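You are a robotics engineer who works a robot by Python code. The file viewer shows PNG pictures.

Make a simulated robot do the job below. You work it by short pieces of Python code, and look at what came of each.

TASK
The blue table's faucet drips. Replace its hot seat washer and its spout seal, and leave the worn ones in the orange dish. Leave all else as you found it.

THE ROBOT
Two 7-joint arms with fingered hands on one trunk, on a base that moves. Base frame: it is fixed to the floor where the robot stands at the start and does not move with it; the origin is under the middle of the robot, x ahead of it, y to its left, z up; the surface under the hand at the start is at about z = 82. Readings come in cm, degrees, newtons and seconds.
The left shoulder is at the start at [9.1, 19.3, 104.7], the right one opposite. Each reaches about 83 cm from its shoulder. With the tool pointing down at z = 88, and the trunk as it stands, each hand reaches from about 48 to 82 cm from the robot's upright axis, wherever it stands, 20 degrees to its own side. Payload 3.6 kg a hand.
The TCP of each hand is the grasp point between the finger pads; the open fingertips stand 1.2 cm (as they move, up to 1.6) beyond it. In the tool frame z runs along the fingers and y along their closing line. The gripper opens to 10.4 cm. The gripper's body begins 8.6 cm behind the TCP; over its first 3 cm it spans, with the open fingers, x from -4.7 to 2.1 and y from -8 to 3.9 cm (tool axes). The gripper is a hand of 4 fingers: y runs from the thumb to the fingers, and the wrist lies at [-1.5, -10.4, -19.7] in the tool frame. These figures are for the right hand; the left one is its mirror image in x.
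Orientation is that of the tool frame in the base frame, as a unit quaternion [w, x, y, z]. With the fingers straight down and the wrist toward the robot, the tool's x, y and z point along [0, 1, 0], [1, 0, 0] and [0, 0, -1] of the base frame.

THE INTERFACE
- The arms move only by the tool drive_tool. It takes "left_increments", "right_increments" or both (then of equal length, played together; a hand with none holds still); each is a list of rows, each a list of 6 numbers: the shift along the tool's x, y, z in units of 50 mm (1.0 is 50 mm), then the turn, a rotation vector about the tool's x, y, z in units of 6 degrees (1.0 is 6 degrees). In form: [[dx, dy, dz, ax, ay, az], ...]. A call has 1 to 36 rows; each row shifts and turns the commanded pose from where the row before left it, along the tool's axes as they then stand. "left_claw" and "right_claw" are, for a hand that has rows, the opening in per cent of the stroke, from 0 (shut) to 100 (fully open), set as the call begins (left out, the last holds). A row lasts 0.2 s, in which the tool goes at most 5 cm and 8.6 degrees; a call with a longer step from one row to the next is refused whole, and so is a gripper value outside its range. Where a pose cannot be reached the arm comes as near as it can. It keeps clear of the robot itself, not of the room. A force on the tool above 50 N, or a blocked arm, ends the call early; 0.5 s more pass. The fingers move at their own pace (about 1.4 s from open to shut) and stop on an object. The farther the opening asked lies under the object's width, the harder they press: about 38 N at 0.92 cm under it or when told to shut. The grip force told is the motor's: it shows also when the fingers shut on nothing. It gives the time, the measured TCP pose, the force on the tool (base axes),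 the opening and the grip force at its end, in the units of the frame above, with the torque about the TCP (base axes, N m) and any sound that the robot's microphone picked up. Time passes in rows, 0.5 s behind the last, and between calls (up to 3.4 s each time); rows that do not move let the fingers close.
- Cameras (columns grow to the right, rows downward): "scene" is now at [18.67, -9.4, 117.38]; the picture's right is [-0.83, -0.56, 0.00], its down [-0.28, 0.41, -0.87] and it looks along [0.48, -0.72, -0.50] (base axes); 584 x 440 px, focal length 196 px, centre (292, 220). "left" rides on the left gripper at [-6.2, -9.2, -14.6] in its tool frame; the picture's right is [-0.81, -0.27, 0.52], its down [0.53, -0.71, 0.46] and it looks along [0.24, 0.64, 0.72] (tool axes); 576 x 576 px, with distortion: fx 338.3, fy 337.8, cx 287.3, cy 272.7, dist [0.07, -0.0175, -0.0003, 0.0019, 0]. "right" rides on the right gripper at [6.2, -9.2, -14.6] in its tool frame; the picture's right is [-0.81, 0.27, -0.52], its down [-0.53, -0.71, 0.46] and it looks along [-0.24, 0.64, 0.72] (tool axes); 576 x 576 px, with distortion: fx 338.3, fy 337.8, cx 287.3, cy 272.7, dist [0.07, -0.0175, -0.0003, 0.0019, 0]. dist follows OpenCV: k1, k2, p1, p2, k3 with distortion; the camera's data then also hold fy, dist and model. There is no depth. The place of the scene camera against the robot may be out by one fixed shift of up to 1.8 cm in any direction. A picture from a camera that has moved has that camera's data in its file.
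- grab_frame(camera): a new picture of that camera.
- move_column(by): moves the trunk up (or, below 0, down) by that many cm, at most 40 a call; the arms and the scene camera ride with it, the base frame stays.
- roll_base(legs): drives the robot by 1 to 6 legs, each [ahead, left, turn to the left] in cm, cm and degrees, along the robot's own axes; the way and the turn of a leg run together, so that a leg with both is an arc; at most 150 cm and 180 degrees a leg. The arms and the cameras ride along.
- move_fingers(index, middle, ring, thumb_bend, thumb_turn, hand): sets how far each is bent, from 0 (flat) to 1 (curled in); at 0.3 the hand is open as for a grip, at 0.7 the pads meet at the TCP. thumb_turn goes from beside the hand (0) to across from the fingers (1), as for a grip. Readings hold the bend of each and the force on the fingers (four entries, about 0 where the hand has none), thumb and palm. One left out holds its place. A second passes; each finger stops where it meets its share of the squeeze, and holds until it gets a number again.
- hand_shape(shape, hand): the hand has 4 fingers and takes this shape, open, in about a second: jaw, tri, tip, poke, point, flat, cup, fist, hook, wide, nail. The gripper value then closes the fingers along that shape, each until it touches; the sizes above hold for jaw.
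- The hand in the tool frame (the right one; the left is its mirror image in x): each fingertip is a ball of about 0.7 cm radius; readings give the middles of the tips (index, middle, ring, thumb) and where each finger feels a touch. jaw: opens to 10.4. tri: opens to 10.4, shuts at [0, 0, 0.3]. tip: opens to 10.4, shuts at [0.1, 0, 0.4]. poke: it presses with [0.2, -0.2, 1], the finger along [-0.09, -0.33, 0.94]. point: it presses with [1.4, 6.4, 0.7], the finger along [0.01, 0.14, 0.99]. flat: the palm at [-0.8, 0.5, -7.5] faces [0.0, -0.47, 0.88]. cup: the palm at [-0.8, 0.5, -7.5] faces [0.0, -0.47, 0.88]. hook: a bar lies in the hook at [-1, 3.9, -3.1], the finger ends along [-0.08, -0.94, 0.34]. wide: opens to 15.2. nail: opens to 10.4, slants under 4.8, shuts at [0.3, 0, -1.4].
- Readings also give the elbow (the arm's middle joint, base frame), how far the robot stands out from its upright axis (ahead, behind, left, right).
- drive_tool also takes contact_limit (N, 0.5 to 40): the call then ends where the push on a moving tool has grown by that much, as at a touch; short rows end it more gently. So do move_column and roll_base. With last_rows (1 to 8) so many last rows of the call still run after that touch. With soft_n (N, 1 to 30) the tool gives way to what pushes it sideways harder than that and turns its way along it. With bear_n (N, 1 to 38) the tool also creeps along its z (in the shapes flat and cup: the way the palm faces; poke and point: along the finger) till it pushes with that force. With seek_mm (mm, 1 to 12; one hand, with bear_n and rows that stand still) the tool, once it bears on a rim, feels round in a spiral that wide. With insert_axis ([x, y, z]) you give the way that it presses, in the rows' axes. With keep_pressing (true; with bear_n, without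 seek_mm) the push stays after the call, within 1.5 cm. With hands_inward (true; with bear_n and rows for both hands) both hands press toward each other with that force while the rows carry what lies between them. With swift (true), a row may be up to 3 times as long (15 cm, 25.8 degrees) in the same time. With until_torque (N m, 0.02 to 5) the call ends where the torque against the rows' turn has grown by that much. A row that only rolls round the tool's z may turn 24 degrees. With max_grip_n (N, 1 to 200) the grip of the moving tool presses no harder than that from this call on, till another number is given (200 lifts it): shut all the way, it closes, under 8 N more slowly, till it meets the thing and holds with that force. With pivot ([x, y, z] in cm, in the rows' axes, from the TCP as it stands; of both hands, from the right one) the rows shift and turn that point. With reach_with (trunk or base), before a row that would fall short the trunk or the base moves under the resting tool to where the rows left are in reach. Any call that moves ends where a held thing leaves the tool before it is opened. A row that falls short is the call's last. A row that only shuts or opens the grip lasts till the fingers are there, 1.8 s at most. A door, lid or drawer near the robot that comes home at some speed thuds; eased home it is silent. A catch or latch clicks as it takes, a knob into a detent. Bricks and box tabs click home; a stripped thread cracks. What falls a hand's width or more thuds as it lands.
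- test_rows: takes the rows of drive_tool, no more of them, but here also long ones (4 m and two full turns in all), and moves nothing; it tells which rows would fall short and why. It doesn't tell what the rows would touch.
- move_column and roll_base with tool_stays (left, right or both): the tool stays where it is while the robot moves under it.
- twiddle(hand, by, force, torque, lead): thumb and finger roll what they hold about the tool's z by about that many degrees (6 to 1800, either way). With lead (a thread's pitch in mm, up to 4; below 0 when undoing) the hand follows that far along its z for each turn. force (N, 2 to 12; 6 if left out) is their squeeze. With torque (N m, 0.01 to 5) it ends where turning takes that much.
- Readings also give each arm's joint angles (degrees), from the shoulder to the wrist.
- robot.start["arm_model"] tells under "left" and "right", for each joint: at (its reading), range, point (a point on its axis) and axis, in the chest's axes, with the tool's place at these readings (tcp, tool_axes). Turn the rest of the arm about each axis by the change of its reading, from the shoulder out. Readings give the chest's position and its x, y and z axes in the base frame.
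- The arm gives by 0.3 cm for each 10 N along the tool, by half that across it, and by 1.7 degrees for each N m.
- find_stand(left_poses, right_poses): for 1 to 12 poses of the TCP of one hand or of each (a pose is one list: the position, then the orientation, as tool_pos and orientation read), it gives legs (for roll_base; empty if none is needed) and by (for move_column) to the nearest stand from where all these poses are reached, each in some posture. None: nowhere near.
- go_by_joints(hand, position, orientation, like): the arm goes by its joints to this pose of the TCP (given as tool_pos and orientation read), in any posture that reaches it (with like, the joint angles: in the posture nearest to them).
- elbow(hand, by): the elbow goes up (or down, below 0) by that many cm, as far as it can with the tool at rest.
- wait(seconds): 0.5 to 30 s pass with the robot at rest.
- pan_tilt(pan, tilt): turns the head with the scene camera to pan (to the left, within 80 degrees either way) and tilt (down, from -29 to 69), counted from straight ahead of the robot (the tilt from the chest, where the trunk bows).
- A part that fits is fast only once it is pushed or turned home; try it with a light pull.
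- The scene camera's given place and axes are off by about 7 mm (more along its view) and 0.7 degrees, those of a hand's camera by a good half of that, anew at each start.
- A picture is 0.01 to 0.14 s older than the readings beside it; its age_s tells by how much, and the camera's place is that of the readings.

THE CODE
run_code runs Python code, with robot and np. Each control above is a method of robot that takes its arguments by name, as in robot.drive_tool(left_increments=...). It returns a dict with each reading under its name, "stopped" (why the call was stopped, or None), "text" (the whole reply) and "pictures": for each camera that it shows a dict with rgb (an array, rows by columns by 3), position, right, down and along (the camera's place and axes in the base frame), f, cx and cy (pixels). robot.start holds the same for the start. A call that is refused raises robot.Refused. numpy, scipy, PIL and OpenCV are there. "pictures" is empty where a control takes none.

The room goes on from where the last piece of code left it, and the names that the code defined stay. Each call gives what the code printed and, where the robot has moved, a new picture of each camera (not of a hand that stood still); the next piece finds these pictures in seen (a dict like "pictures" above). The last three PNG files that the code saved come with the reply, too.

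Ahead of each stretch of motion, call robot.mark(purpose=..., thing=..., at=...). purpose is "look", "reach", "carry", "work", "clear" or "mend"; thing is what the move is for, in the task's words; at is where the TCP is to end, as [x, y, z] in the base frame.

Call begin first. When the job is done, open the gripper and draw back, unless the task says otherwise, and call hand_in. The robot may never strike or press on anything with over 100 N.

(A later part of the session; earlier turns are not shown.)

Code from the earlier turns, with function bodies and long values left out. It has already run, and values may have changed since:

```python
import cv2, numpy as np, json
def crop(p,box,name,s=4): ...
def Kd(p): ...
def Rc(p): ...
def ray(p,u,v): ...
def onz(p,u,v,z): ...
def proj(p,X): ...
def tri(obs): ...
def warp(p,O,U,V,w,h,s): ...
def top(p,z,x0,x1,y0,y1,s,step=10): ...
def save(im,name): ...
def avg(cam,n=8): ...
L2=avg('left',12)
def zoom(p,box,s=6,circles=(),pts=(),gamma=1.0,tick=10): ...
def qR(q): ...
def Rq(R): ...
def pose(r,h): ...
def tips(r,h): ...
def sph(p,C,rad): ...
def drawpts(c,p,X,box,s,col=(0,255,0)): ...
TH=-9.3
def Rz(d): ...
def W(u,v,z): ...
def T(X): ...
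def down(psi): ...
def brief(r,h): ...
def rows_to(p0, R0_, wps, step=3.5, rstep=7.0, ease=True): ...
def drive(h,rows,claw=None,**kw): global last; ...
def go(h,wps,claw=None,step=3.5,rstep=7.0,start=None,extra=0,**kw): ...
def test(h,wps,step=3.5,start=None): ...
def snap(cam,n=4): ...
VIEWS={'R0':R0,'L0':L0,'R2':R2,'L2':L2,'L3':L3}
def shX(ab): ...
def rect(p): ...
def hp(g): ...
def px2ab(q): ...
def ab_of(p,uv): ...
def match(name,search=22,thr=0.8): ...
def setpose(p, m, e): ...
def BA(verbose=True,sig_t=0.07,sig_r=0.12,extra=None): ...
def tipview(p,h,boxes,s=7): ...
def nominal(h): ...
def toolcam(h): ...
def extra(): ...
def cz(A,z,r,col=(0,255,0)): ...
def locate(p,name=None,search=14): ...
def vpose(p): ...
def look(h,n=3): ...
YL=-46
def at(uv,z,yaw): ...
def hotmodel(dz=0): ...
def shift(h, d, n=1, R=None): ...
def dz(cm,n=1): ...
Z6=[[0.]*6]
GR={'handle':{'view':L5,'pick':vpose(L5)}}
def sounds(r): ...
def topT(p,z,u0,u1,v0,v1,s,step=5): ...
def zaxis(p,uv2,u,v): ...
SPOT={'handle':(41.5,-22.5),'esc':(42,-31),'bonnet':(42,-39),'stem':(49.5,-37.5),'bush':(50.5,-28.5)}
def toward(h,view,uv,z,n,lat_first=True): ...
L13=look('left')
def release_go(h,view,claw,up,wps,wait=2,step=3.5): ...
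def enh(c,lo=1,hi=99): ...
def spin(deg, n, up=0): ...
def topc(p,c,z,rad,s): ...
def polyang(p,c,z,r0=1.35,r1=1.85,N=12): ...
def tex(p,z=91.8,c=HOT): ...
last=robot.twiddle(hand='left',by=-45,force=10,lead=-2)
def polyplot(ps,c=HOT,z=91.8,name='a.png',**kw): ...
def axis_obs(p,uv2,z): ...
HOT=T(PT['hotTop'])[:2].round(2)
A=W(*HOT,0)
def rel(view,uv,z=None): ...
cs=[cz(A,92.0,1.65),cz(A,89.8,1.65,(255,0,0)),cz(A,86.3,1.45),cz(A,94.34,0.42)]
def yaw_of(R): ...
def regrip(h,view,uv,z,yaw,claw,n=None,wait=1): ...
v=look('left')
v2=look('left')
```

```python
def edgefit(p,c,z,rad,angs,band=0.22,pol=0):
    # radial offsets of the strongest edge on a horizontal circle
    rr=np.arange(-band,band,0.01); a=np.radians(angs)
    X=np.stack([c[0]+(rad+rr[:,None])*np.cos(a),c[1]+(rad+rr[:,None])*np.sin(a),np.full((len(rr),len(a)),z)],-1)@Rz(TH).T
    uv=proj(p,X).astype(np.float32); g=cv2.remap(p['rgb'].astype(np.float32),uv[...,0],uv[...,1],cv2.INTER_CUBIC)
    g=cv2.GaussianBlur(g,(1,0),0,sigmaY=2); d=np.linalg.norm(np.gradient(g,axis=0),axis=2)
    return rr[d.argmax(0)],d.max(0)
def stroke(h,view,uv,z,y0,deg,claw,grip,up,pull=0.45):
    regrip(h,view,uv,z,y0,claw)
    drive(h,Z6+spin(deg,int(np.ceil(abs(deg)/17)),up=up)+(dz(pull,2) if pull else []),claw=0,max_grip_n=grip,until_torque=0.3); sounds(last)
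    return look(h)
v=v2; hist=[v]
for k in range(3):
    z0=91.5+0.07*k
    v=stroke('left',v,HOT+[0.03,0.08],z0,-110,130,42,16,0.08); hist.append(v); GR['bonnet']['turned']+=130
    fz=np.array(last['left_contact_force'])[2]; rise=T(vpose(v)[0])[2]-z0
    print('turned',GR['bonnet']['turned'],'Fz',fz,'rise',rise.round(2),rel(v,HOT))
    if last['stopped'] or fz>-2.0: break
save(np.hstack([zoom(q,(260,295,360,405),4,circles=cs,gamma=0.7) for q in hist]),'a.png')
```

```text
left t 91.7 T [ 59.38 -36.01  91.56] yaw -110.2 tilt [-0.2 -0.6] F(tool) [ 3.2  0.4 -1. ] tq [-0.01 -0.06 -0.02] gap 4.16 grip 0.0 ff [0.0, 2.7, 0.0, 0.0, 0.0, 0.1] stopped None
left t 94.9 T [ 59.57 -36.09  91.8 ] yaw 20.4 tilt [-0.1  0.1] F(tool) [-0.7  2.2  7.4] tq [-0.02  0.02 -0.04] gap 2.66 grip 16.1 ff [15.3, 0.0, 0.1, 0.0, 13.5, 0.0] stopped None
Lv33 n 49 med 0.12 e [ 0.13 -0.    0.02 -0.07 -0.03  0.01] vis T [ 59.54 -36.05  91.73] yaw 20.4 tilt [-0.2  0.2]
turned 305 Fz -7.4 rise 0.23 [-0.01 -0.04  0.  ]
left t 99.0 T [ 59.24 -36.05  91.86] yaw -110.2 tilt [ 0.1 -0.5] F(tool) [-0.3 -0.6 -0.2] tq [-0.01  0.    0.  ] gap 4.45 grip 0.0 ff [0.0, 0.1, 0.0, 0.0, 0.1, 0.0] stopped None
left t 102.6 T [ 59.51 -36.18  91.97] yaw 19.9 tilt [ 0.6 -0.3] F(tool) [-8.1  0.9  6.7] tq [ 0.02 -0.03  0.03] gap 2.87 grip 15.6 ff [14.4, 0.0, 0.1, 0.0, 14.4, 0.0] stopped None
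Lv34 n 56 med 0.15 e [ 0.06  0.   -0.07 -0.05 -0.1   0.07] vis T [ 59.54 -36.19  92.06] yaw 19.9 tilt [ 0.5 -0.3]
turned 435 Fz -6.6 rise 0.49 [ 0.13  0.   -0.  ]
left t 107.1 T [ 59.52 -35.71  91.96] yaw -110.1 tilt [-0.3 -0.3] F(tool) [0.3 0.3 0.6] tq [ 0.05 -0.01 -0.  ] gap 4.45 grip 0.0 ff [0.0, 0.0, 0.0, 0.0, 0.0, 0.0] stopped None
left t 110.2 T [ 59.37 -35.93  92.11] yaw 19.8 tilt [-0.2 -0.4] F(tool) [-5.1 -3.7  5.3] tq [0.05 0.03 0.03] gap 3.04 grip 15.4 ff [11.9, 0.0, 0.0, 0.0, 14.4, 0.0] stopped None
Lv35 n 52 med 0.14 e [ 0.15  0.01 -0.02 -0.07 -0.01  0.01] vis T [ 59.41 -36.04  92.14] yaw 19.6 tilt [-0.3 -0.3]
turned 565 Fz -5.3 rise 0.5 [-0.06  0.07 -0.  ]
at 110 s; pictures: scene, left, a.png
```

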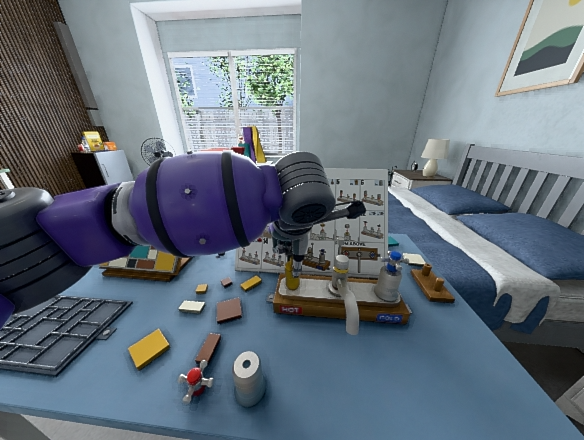

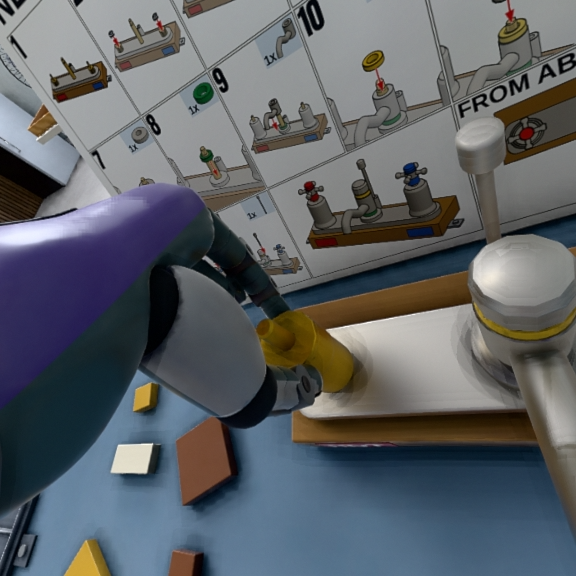

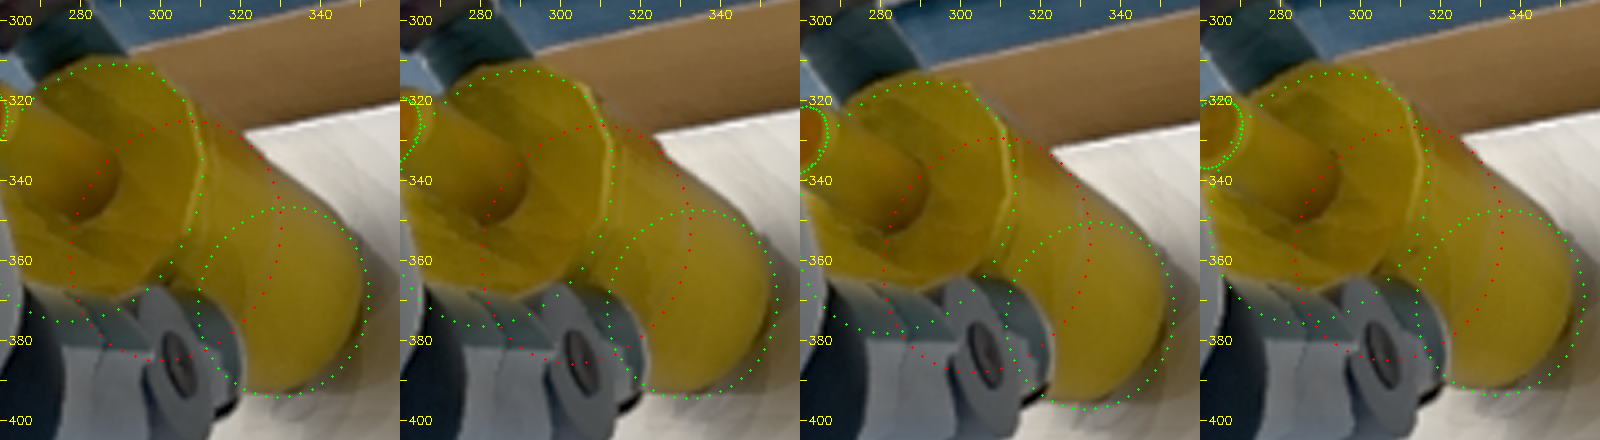

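```python
def stroke2(h,deg,claw,grip,up,pull=0.45,pre=None,back=0.45):
    first=shift(h,pre if pre is not None else [0,0,-back])
    drive(h,Z6+first+spin(-deg,int(np.ceil(abs(deg)/20))),claw=claw)
    drive(h,Z6+spin(deg,int(np.ceil(abs(deg)/17)),up=up)+(dz(pull,2) if pull else []),claw=0,max_grip_n=grip,until_torque=0.3); sounds(last)
    return look(h)
hist=[v]
for k in range(3):
    v=stroke2('left',130,42,16,0.055,pre=[-0.1,-0.33,-0.75] if k==0 else None); hist.append(v); GR['bonnet']['turned']+=130
    fz=np.array(last['left_contact_force'])[2]
    print('turned',GR['bonnet']['turned'],'Fz',fz,rel(v,HOT))
    if last['stopped'] or fz>-2.0: break
save(np.hstack([zoom(q,(260,295,360,405),4,circles=cs,gamma=0.7) for q in hist]),'a.png')
```

```text
left t 114.6 T [ 59.43 -36.09  91.77] yaw -110.1 tilt [-0.4 -0.5] F(tool) [ 0.8 -0.4 -1.4] tq [-0.01  0.    0.01] gap 4.4 grip 0.0 ff [0.0, 0.7, 0.1, 0.0, 0.1, 0.0] stopped None
left t 118.0 T [ 59.56 -36.11  91.9 ] yaw 19.9 tilt [-0.2  0.1] F(tool) [0.6 2.1 5.4] tq [-0.06 -0.01  0.05] gap 2.62 grip 16.4 ff [14.7, 0.1, 0.1, 0.0, 12.7, 0.0] stopped None
Lv36 n 52 med 0.14 e [ 0.04 -0.03 -0.06 -0.05 -0.06  0.07] vis T [ 59.55 -36.17  91.94] yaw 19.9 tilt [-0.3  0.1]
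turned 695 Fz -5.4 [ 0.11 -0.02  0.  ]
left t 122.5 T [ 59.43 -36.01  91.83] yaw -109.9 tilt [-0.3  0. ] F(tool) [0.3 0.3 0.2] tq [0.02 0.02 0.02] gap 4.33 grip 0.1 ff [0.0, 0.3, 0.0, 0.0, 0.0, 0.0] stopped None
left t 125.4 T [ 59.51 -36.08  91.97] yaw 20.0 tilt [-0.4 -0. ] F(tool) [-1.7  3.4  5.1] tq [-0.04 -0.02  0.02] gap 2.74 grip 16.1 ff [15.4, 0.1, 0.0, 0.1, 12.8, 0.1] stopped None
Lv37 n 52 med 0.14 e [ 0.05 -0.07  0.01  0.12 -0.03  0.02] vis T [ 59.52 -36.1   91.88] yaw 20.0 tilt [-0.5  0.1]
turned 825 Fz -5.1 [ 0.03 -0.01  0.  ]
left t 129.6 T [ 59.31 -36.15  91.87] yaw -110.1 tilt [-0.2 -0.1] F(tool) [-0.6  0.2  0.2] tq [-0.   -0.01  0.01] gap 4.22 grip 0.0 ff [0.1, 0.1, 0.1, 0.0, 0.0, 0.0] stopped None
left t 132.9 T [ 59.49 -36.19  91.98] yaw 19.8 tilt [-0.4 -0.4] F(tool) [-5.2  4.9  7.6] tq [-0.08 -0.    0.08] gap 2.77 grip 16.2 ff [17.3, 0.0, 0.0, 0.0, 12.1, 0.0] stopped None
Lv38 n 53 med 0.13 e [ 0.02 -0.    0.11 -0.05 -0.01  0.02] vis T [ 59.59 -36.28  92.03] yaw 19.8 tilt [-0.4 -0.2]
turned 955 Fz -7.6 [ 0.23 -0.02 -0.  ]
at 133 s; pictures: scene, left, a.png
```

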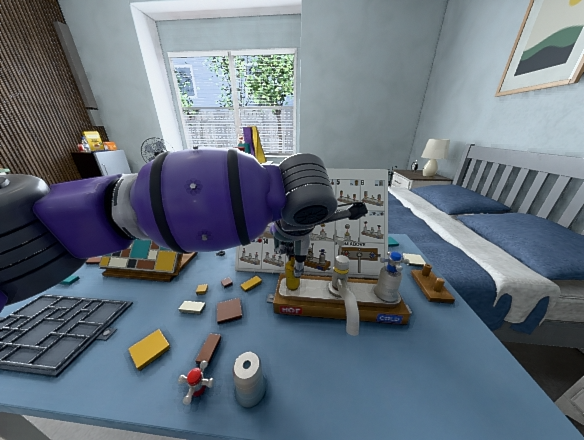

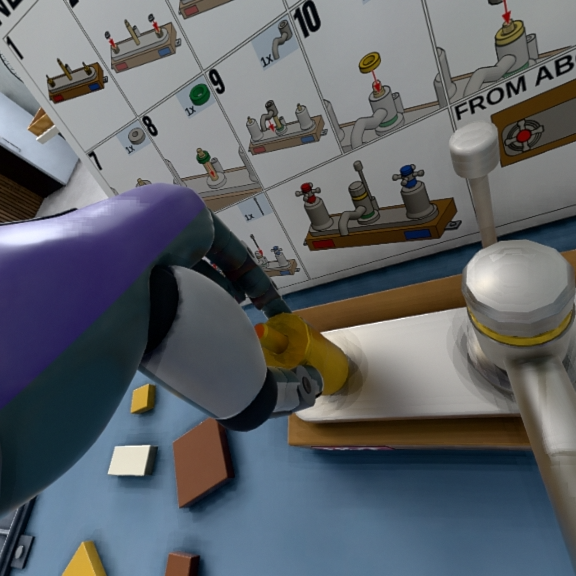

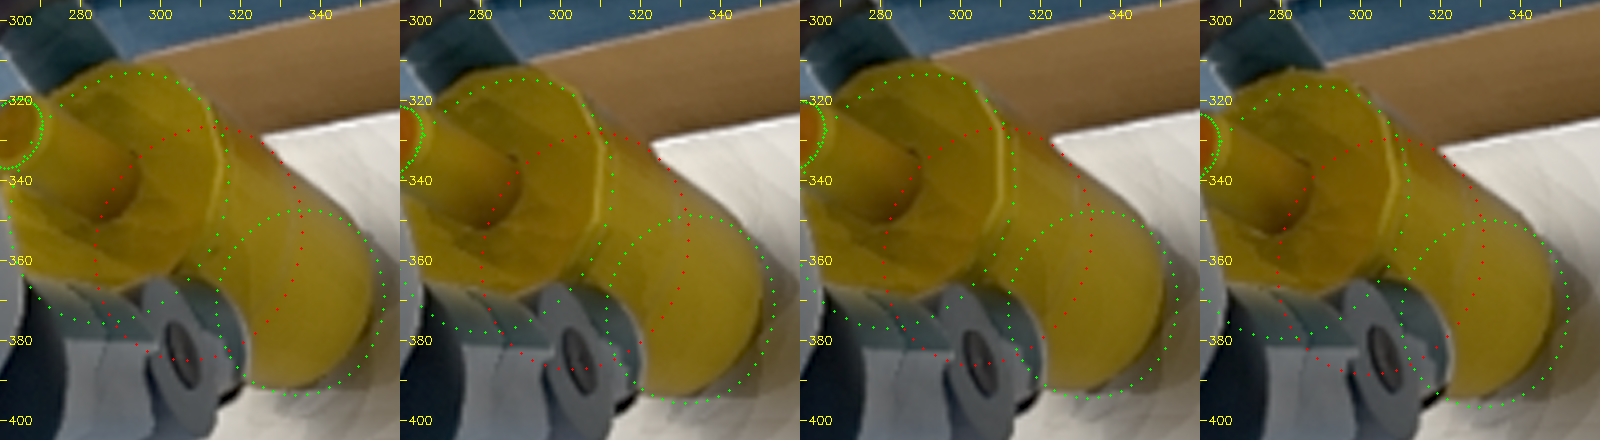

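```python
def nutfit(p,c,z0,rad=1.65,span=(-75,75),zr=0.9):
    # find height and phase of the 12-gon's bright top rim on the camera side
    d=T(p['position'])[:2]-c; a0=np.degrees(np.arctan2(d[1],d[0]))
    best=[]; g=cv2.GaussianBlur(p['rgb'].astype(np.float32)[...,:2].mean(2),(0,0),0.6); g=g-cv2.GaussianBlur(g,(0,0),2.0)
    a=a0+np.linspace(span[0],span[1],90)
    for z in np.arange(z0-0.3,z0+zr,0.02):
        for ph in range(0,30,2):
            r_=rad*np.cos(np.radians(15))/np.cos(np.radians((a-ph)%30-15))
            X=np.stack([c[0]+r_*np.cos(np.radians(a)),c[1]+r_*np.sin(np.radians(a)),np.full(len(a),z)],-1)@Rz(TH).T
            uv=proj(p,X).astype(np.float32)
            best.append((cv2.remap(g,uv[None,:,0],uv[None,:,1],cv2.INTER_LINEAR).mean(),round(z,2),ph))
    return max(best)
for n in ['Lv25','Lv26','Lv27','Lv28','Lv31','Lv33','Lv34','Lv35','Lv36','Lv37','Lv38']:
    print(n,nutfit(VIEWS[n],HOT,92.0,span=(-10,75)))
```

```text
Lv25 (np.float32(7.1612496), np.float64(92.04), 0)
Lv26 (np.float32(11.310021), np.float64(92.02), 0)
Lv27 (np.float32(6.664477), np.float64(91.96), 4)
Lv28 (np.float32(7.561654), np.float64(91.98), 18)
Lv31 (np.float32(6.9020205), np.float64(91.98), 28)
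Lv33 (np.float32(6.674804), np.float64(92.02), 12)
Lv34 (np.float32(7.3862786), np.float64(92.1), 24)
Lv35 (np.float32(6.506256), np.float64(92.18), 0)
Lv36 (np.float32(7.222952), np.float64(92.22), 10)
Lv37 (np.float32(7.9759502), np.float64(92.28), 14)
Lv38 (np.float32(6.2268553), np.float64(92.34), 28)
at 133 s; pictures: none, as the robot has not moved
```

```python
def recentre(h,g=0.018):
    F=Rz(-TH)@np.array(last[h+'_contact_force']); return np.clip(F[:2]*g,-0.2,0.2)
hist=[v]
for k in range(4):
    c_=recentre('left')
    v=stroke2('left',130,42,16,0.055,pre=[c_[0],c_[1],-0.45]); hist.append(v); GR['bonnet']['turned']+=130
    fz=np.array(last['left_contact_force'])[2]; nf=nutfit(v,HOT,92.4,span=(-10,75))
    print('turned',GR['bonnet']['turned'],'Fz',fz,rel(v,HOT),nf)
    if last['stopped'] or fz>-2.5: break
save(np.hstack([zoom(q,(260,295,360,405),3,circles=cs,gamma=0.7) for q in hist]),'a.png')
```

```text
left t 137.4 T [ 59.52 -36.2   91.98] yaw -110.4 tilt [-0.3 -0.3] F(tool) [ 0.1  0.3 -0.4] tq [-0.01 -0.02  0.02] gap 4.21 grip 0.1 ff [0.0, 0.0, 0.0, 0.0, 0.0, 0.0] stopped None
left t 140.4 T [ 59.55 -36.03  92.16] yaw 20.3 tilt [-0.2 -0. ] F(tool) [3.2 0.7 6.6] tq [-0.03  0.03  0.02] gap 2.77 grip 15.7 ff [13.6, 0.0, 0.0, 0.0, 13.3, 0.1] stopped None
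Lv39 n 53 med 0.13 e [ 0.06 -0.12  0.09  0.02  0.01 -0.02] vis T [ 59.59 -36.05  92.11] yaw 20.2 tilt [-0.2 -0. ]
turned 1085 Fz -6.6 [ 0.01 -0.1   0.  ] (np.float32(6.5448833), np.float64(92.38), 2)
left t 144.5 T [ 59.36 -36.11  91.96] yaw -110.2 tilt [-0.3 -0.5] F(tool) [ 0.4 -0.2 -0. ] tq [-0.01  0.01 -0.01] gap 4.26 grip 0.0 ff [0.0, 0.1, 0.1, 0.1, 0.0, 0.0] stopped None
left t 147.8 T [ 59.53 -35.99  92.22] yaw 20.0 tilt [-0.3  0. ] F(tool) [0.  0.2 6.4] tq [ 0.   -0.01  0.04] gap 2.69 grip 15.9 ff [13.5, 0.1, 0.0, 0.1, 13.3, 0.0] stopped None
Lv40 n 55 med 0.14 e [ 0.15  0.07  0.02 -0.04 -0.07 -0.01] vis T [ 59.55 -36.08  92.21] yaw 20.0 tilt [-0.3  0.1]
turned 1215 Fz -6.4 [ 0.02 -0.04  0.  ] (np.float32(7.8174376), np.float64(92.44), 12)
left t 151.8 T [ 59.51 -36.09  92.03] yaw -110.0 tilt [-0.4 -0.3] F(tool) [-0.5 -0.1  0.3] tq [ 0.03 -0.01 -0.04] gap 4.27 grip 0.1 ff [0.0, 0.1, 0.1, 0.0, 0.1, 0.0] stopped None
left t 154.8 T [ 59.59 -36.02  92.25] yaw 20.0 tilt [-0.3 -0.1] F(tool) [0.5 1.6 5.6] tq [-0.07  0.03  0.03] gap 2.61 grip 16.0 ff [15.2, 0.0, 0.0, 0.0, 13.8, 0.0] stopped None
Lv41 n 54 med 0.15 e [-0.02 -0.04  0.01 -0.03 -0.08  0.02] vis T [ 59.56 -36.09  92.2 ] yaw 20.0 tilt [-0.4 -0.1]
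turned 1345 Fz -5.6 [ 0.04 -0.05  0.  ] (np.float32(7.372557), np.float64(92.48), 18)
left t 159.0 T [ 59.55 -36.21  92.05] yaw -110.0 tilt [-0.4 -0.4] F(tool) [ 0.3 -0.3  0.5] tq [-0.02  0.    0.  ] gap 4.24 grip 0.1 ff [0.0, 0.0, 0.0, 0.0, 0.0, 0.0] stopped None
left t 162.7 T [ 59.66 -36.05  92.61] yaw 20.1 tilt [-0.2 -0.1] F(tool) [-0.6 -0.2 -0.1] tq [ 0.   -0.01 -0.04] gap 2.78 grip 16.0 ff [14.2, 0.1, 0.0, 0.1, 14.1, 0.1] stopped None
Lv42 n 57 med 0.16 e [ 0.11  0.   -0.    0.   -0.15  0.12] vis T [ 59.55 -36.05  92.59] yaw 20.1 tilt [-0.2 -0.2]
turned 1475 Fz 0.1 [ 0.   -0.05  0.  ] (np.float32(8.100946), np.float64(93.2), 28)
at 163 s; pictures: scene, left, a.png
```

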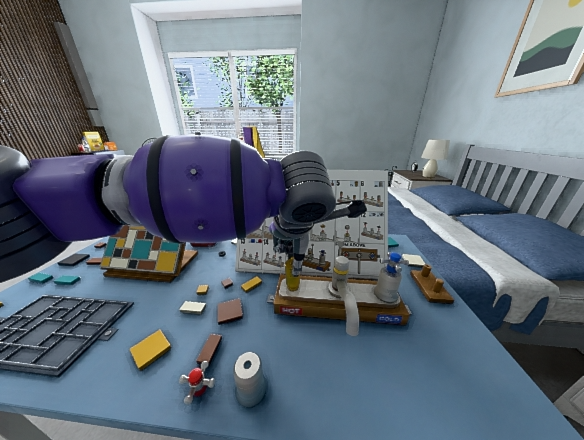

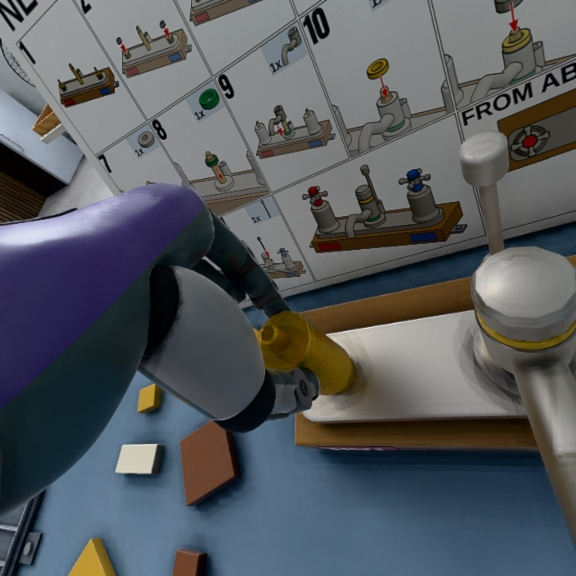

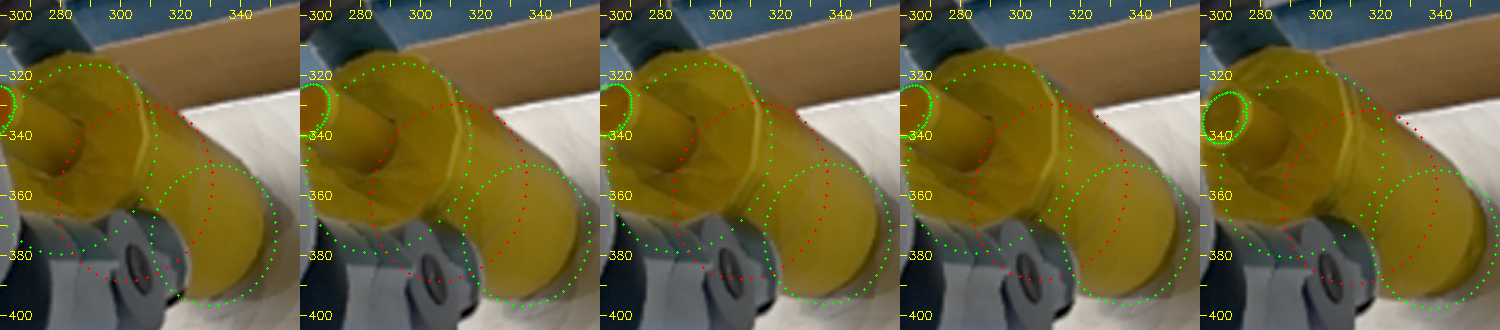

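```python
GR['bonnet']['free']=v
robot.mark(purpose="work",thing="hot side's brass sleeve nut",at=list(W(*HOT,101)))
drive('left',dz(1.5,2)+dz(7,7),contact_limit=6); sounds(last)
L30=look('left'); print(last['left_joint angles'])
save(zoom(L30,(240,280,420,460),6,circles=[cz(A,94.34,0.42)],gamma=0.7),'a.png')
```

```text
left t 166.5 T [ 59.64 -36.11 101.4 ] yaw 20.1 tilt [-0.3 -0.2] F(tool) [0.6 0.  1.9] tq [-0.    0.02 -0.  ] gap 2.78 grip 16.3 ff [14.2, 0.0, 0.1, 0.0, 14.1, 0.0] stopped None
Lv43 n 99 med 0.11 e [ 0.1  -0.08  0.03 -0.09 -0.03  0.01] vis T [ 59.63 -36.25 101.39] yaw 20.1 tilt [-0.3 -0.1]
[148.1, 18.9, -91.2, 88.2, 74.5, -95.2, 86.0]
at 166 s; pictures: scene, left, a.png
```

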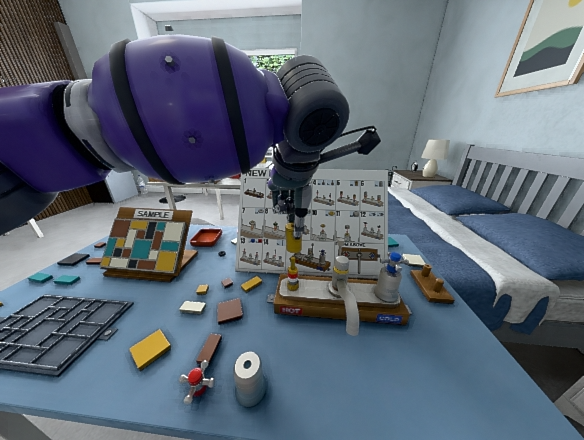

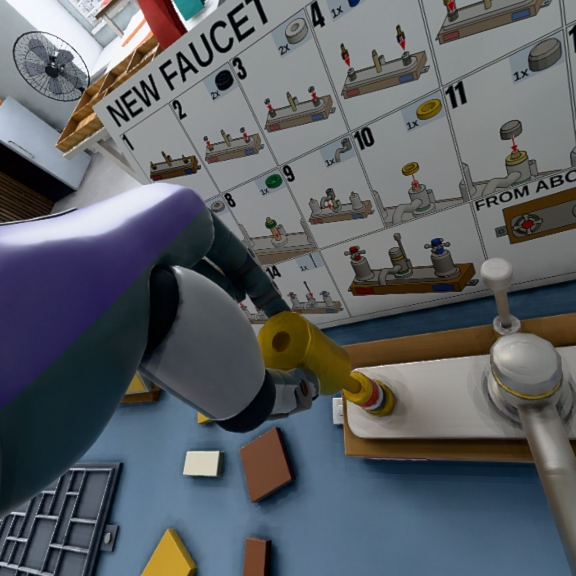

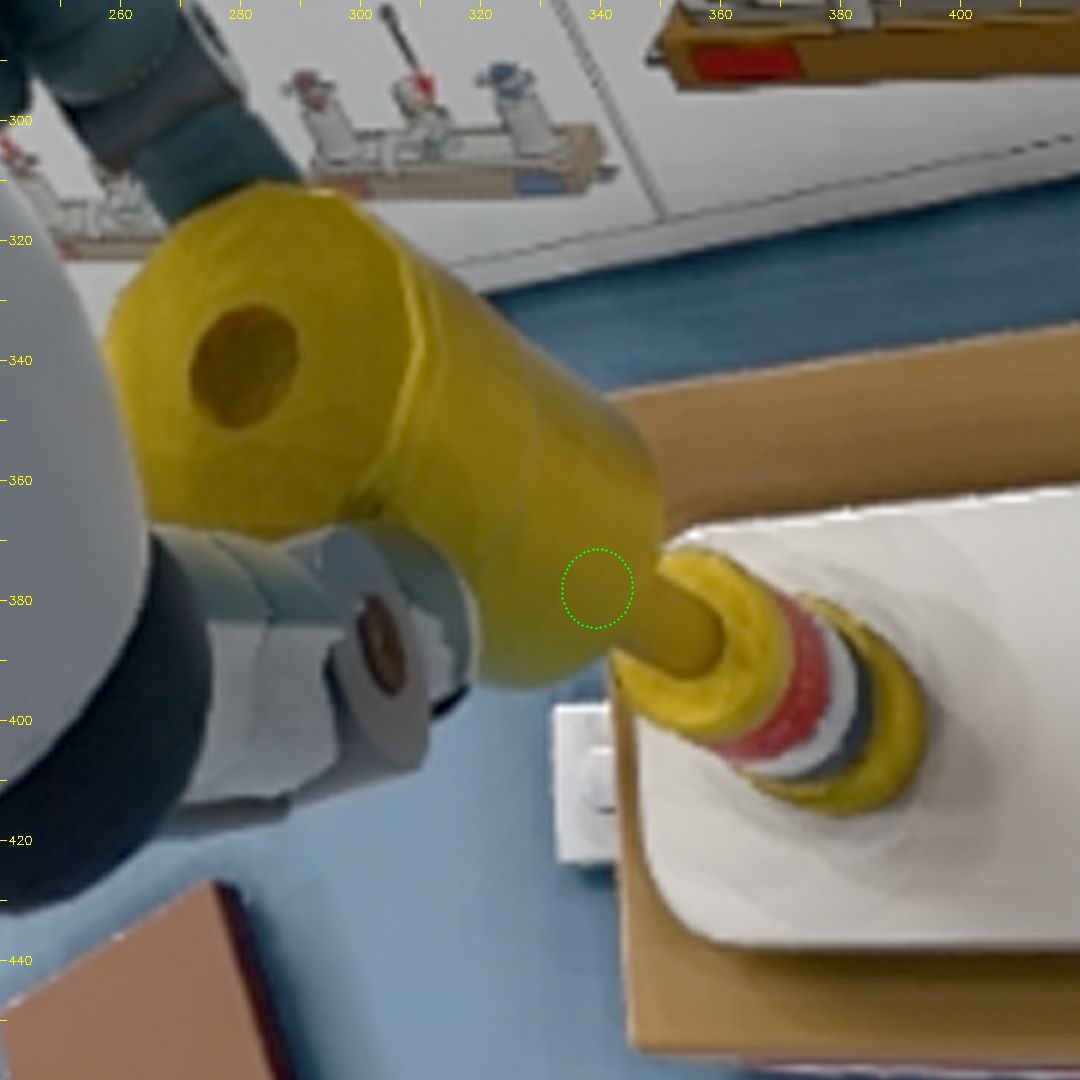

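```python
GR['bonnet']['held']=L30
print('spout outlet',T(tri([(L2,415,430),(L13,287,68),(VIEWS['Lv30'],341,116)])[0]))
SPOT['bonnet']=(41.8,-38.5); s_=SPOT['bonnet']
robot.mark(purpose="carry",thing="hot side's brass sleeve nut",at=list(W(*s_,87.2)))
go('left',[at((53,-36.5),101,0),at((43,-38),95,YL),at(s_,92,YL),at(s_,88.2,YL)],start=vpose(L30),rstep=8)
drive('left',dz(-1.8,9),contact_limit=2.5); sounds(last)
L31=look('left'); GR['bonnet']['put']=L31
S4=snap('scene',6); save(zoom(S4,(270,235,320,305),12,gamma=0.8),'b.png')
```

```text
spout outlet [ 45.73627695 -45.89453285  91.58415508]
left t 169.3 T [ 41.57 -38.32  88.1 ] yaw -46.3 tilt [-0.2 -0.1] F(tool) [-0.7  0.4  0.7] tq [-0.    0.04 -0.02] gap 2.7 grip 15.8 ff [14.6, 0.1, 0.0, 0.1, 14.8, 0.0] stopped None
left t 171.5 T [ 41.83 -38.26  86.82] yaw -46.3 tilt [-0.2  0.1] F(tool) [ 0.7 -0.4 -0.2] tq [-0.   -0.01  0.  ] gap 2.71 grip 15.8 ff [14.7, 0.0, 0.1, 0.0, 15.2, 0.0] stopped stopped in row 9 (left hand): the force on the tool changed by as much as was asked; the commanded pose now lies on the row's line, as far along as the tool got
Lv44 n 14 med 0.06 e [-0.01  0.04 -0.02 -0.   -0.08 -0.08] vis T [ 41.68 -38.22  86.79] yaw -46.3 tilt [-0.2  0.1]
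at 171 s; pictures: scene, left, b.png
```

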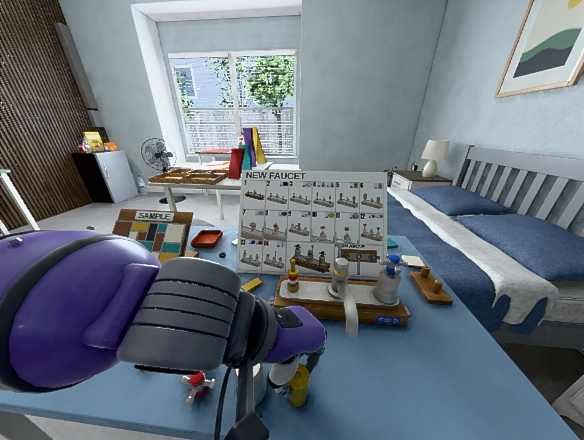

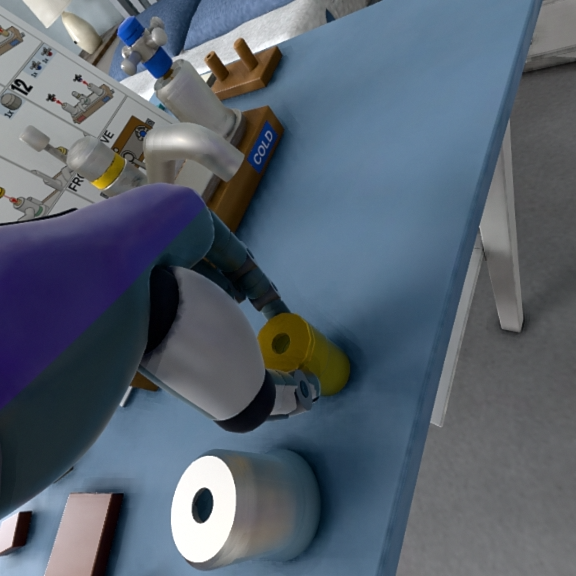

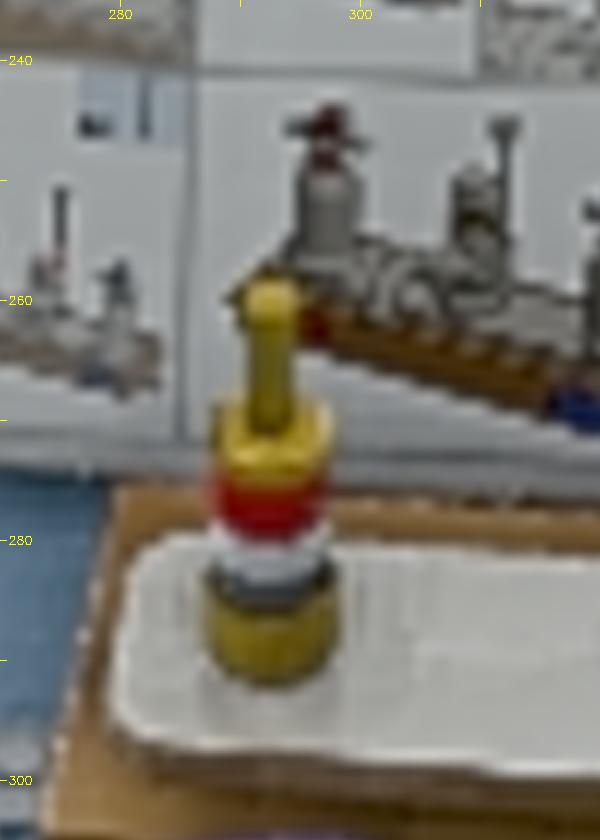

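```python
robot.mark(purpose="reach",thing="hot stem",at=list(W(*HOT,92.1)))
release_go('left',L31,44,4,[at((50,-36),97.5,YL),at(HOT,97.5,YL),at(HOT,94.6,YL)])
L32=look('left'); print(rel(L32,HOT))
cs=[cz(A,94.34,0.42),cz(A,90.9,1.1),cz(A,88.8,1.05),cz(A,88.0,1.05),cz(A,87.4,1.1),cz(A,86.25,1.3)]
save(zoom(L32,(265,315,385,415),10,circles=cs,gamma=0.7),'a.png')
```

```text
left t 175.4 T [ 59.71 -35.89  94.63] yaw -45.8 tilt [0.3 0. ] F(tool) [-0.4 -0.3 -0. ] tq [ 0.01 -0.    0.  ] gap 4.49 grip 0.0 ff [0.0, 0.1, 0.1, 0.1, 0.1, 0.1] stopped None
Lv45 n 69 med 0.06 e [ 0.02 -0.01 -0.11  0.06  0.02  0.02] vis T [ 59.61 -35.83  94.63] yaw -45.8 tilt [0.3 0.1]
[-0.25  0.1  -0.  ]
at 175 s; pictures: scene, left, a.png
```

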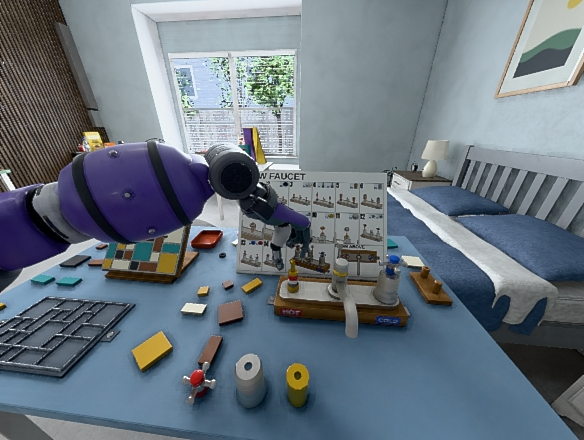

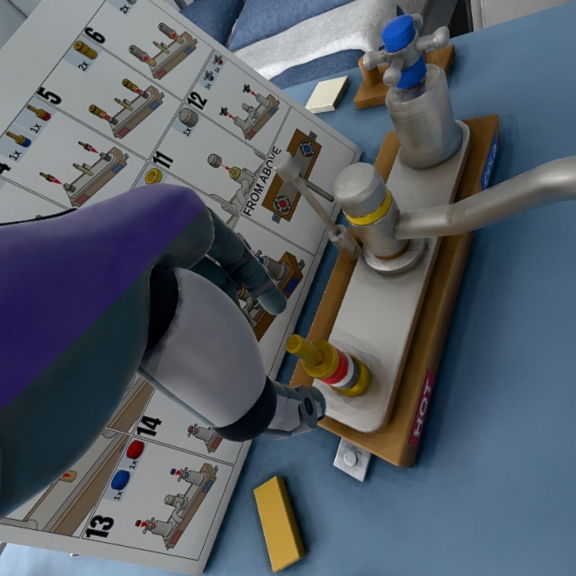

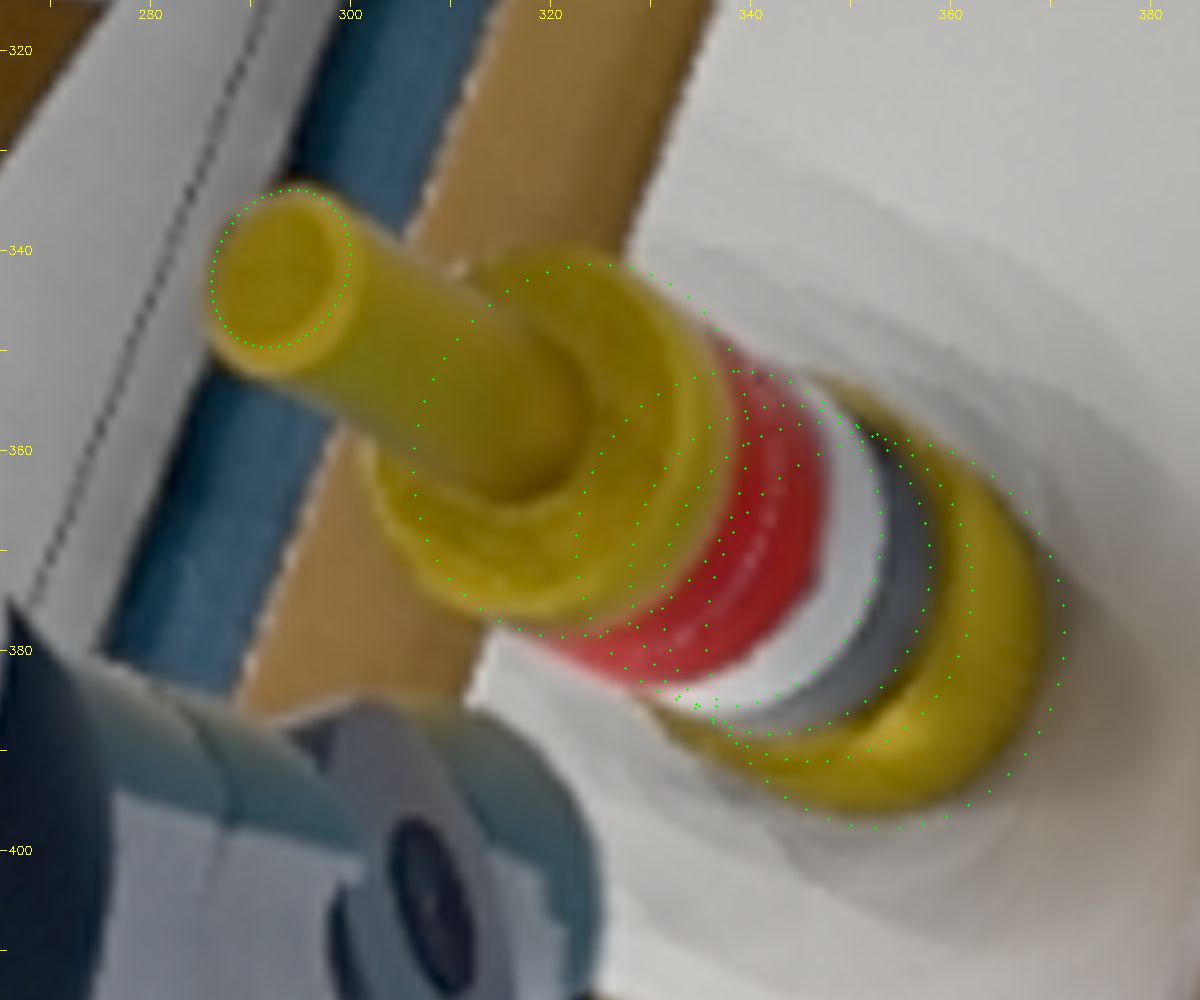

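```python
drive('left',toward('left',L32,HOT,92.45,3),claw=24,contact_limit=3)
L33=look('left'); print(rel(L33,HOT),last['left_fingertips'])
```

```text
left t 176.7 T [ 59.39 -36.38  92.36] yaw -45.8 tilt [ 0.3 -0.1] F(tool) [-0.  -0.   0.1] tq [-0.02 -0.01  0.02] gap 2.37 grip 0.0 ff [0.0, 0.0, 0.0, 0.0, 0.0, 0.0] stopped None
Lv46 n 63 med 0.05 e [ 0.1   0.1   0.01 -0.02  0.1  -0.01] vis T [ 59.38 -36.26  92.4 ] yaw -45.8 tilt [0.3 0.1]
[ 0.22 -0.05  0.  ] [[0.02, 1.95, 0.46], [0.9, -0.43, -4.69], [2.53, -0.68, -5.52], [-0.02, -1.98, 0.3]]
at 177 s; pictures: scene, left
```

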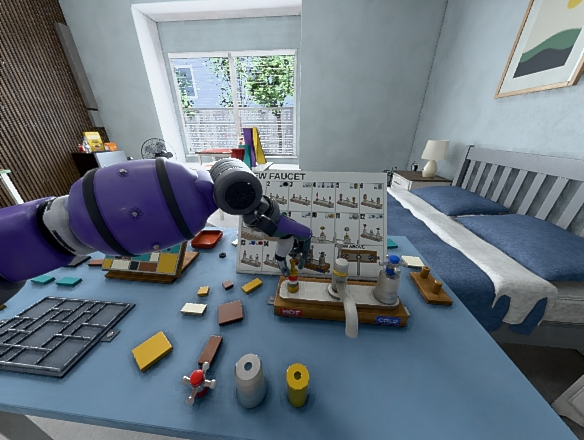

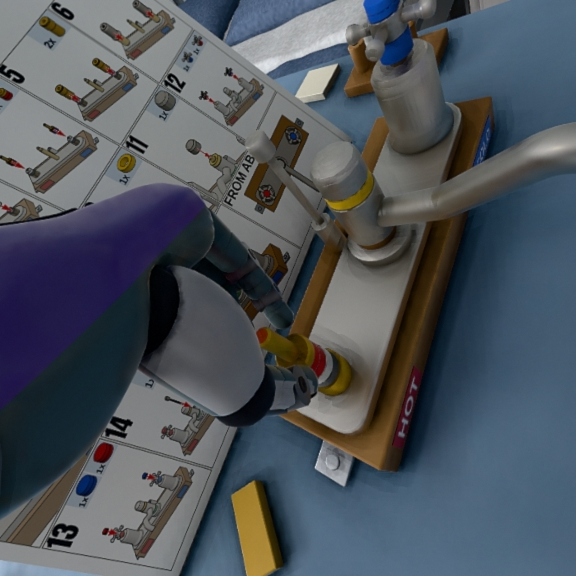

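```python
drive('left',shift('left',[0.11,0.17,0])+Z6*5,claw=0,max_grip_n=8); print(last['left_fingertips'])
L34=look('left'); print(rel(L34,HOT)); GR['stem']={'view':L34}
save(zoom(L34,(240,300,360,410),8,circles=cs[:1]+[cz(A,91.2,1.0),cz(A,89.05,1.05),cz(A,88.3,1.05),cz(A,87.6,1.05),cz(A,86.4,1.3)],gamma=0.7),'a.png')
```

```text
left t 178.4 T [ 59.57 -36.15  92.59] yaw -45.9 tilt [ 0.4 -0.1] F(tool) [-0.2  0.3 -3.3] tq [-0.02  0.03 -0.04] gap 0.77 grip 8.1 ff [8.8, 0.0, 0.1, 0.1, 6.9, 0.0] stopped None
[[-0.18, 0.92, 0.35], [0.85, -0.39, -5.52], [2.52, -0.71, -6.3], [0.02, -1.09, 0.27]]
Lv47 n 63 med 0.05 e [ 0.01 -0.05  0.03 -0.03 -0.   -0.  ] vis T [ 59.58 -36.15  92.57] yaw -45.8 tilt [ 0.4 -0. ]
[ 0.   -0.11 -0.  ]
at 178 s; pictures: scene, left, a.png
```

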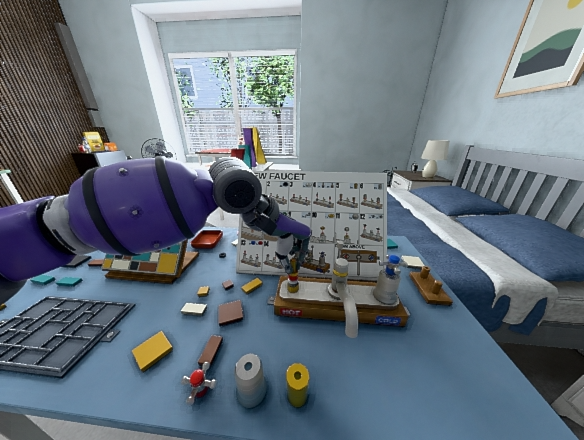

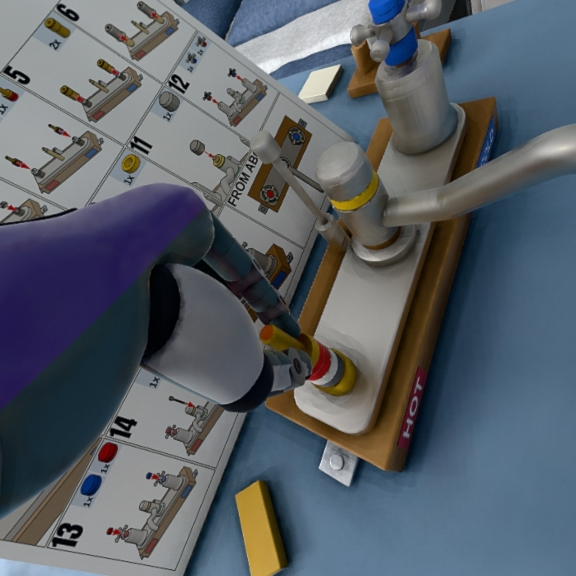

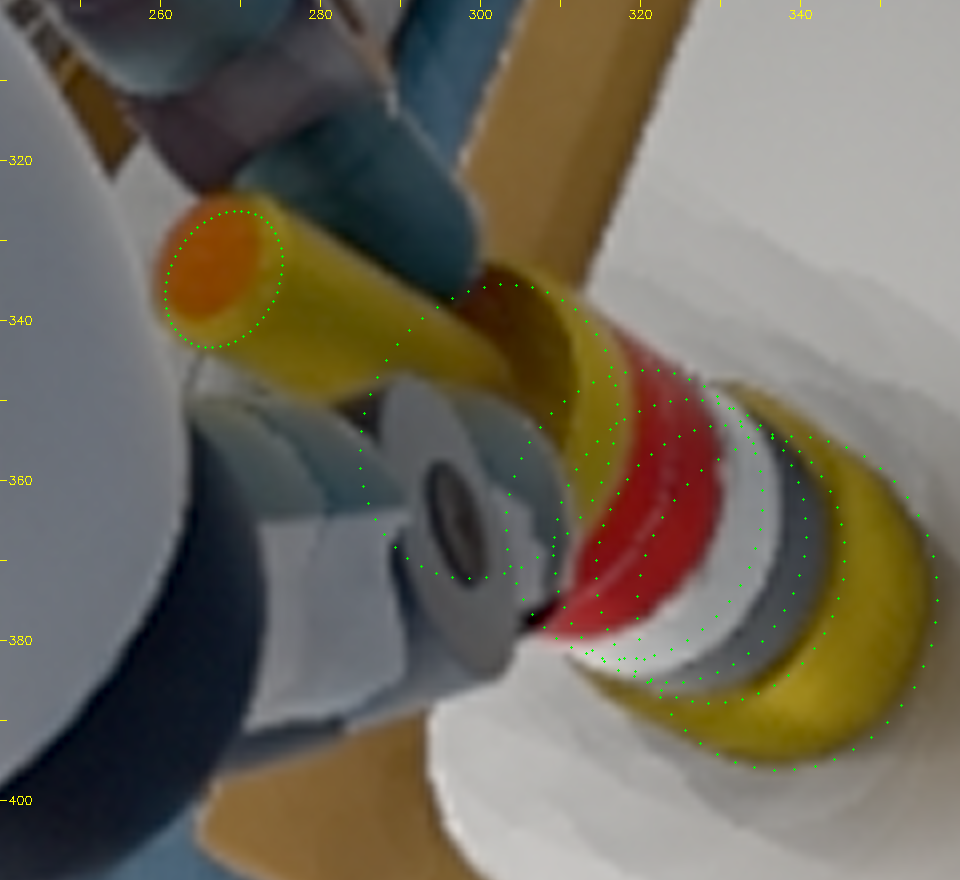

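```python
robot.mark(purpose="work",thing="hot stem",at=list(W(*HOT,96.5)))
drive('left',dz(1,3)+dz(3,4),contact_limit=7); sounds(last)
L35=look('left'); print(rel(L35,HOT)); GR['stem']['held']=L35
save(zoom(L35,(250,300,400,430),8,circles=[cz(A,89.05,1.05),cz(A,88.3,1.05),cz(A,87.6,1.05),cz(A,86.4,1.3)],gamma=0.7),'a.png')
```

```text
left t 180.6 T [ 59.59 -36.11  96.37] yaw -45.9 tilt [0.3 0. ] F(tool) [-0.3 -0.6  0.8] tq [0.01 0.01 0.03] gap 0.72 grip 8.0 ff [6.8, 0.0, 0.0, 0.1, 7.6, 0.1] stopped None
Lv48 n 74 med 0.05 e [-0.07  0.08  0.    0.05 -0.03 -0.09] vis T [ 59.53 -36.08  96.3 ] yaw -45.8 tilt [0.3 0. ]
[-0.01 -0.02 -0.  ]
at 181 s; pictures: scene, left, a.png
```

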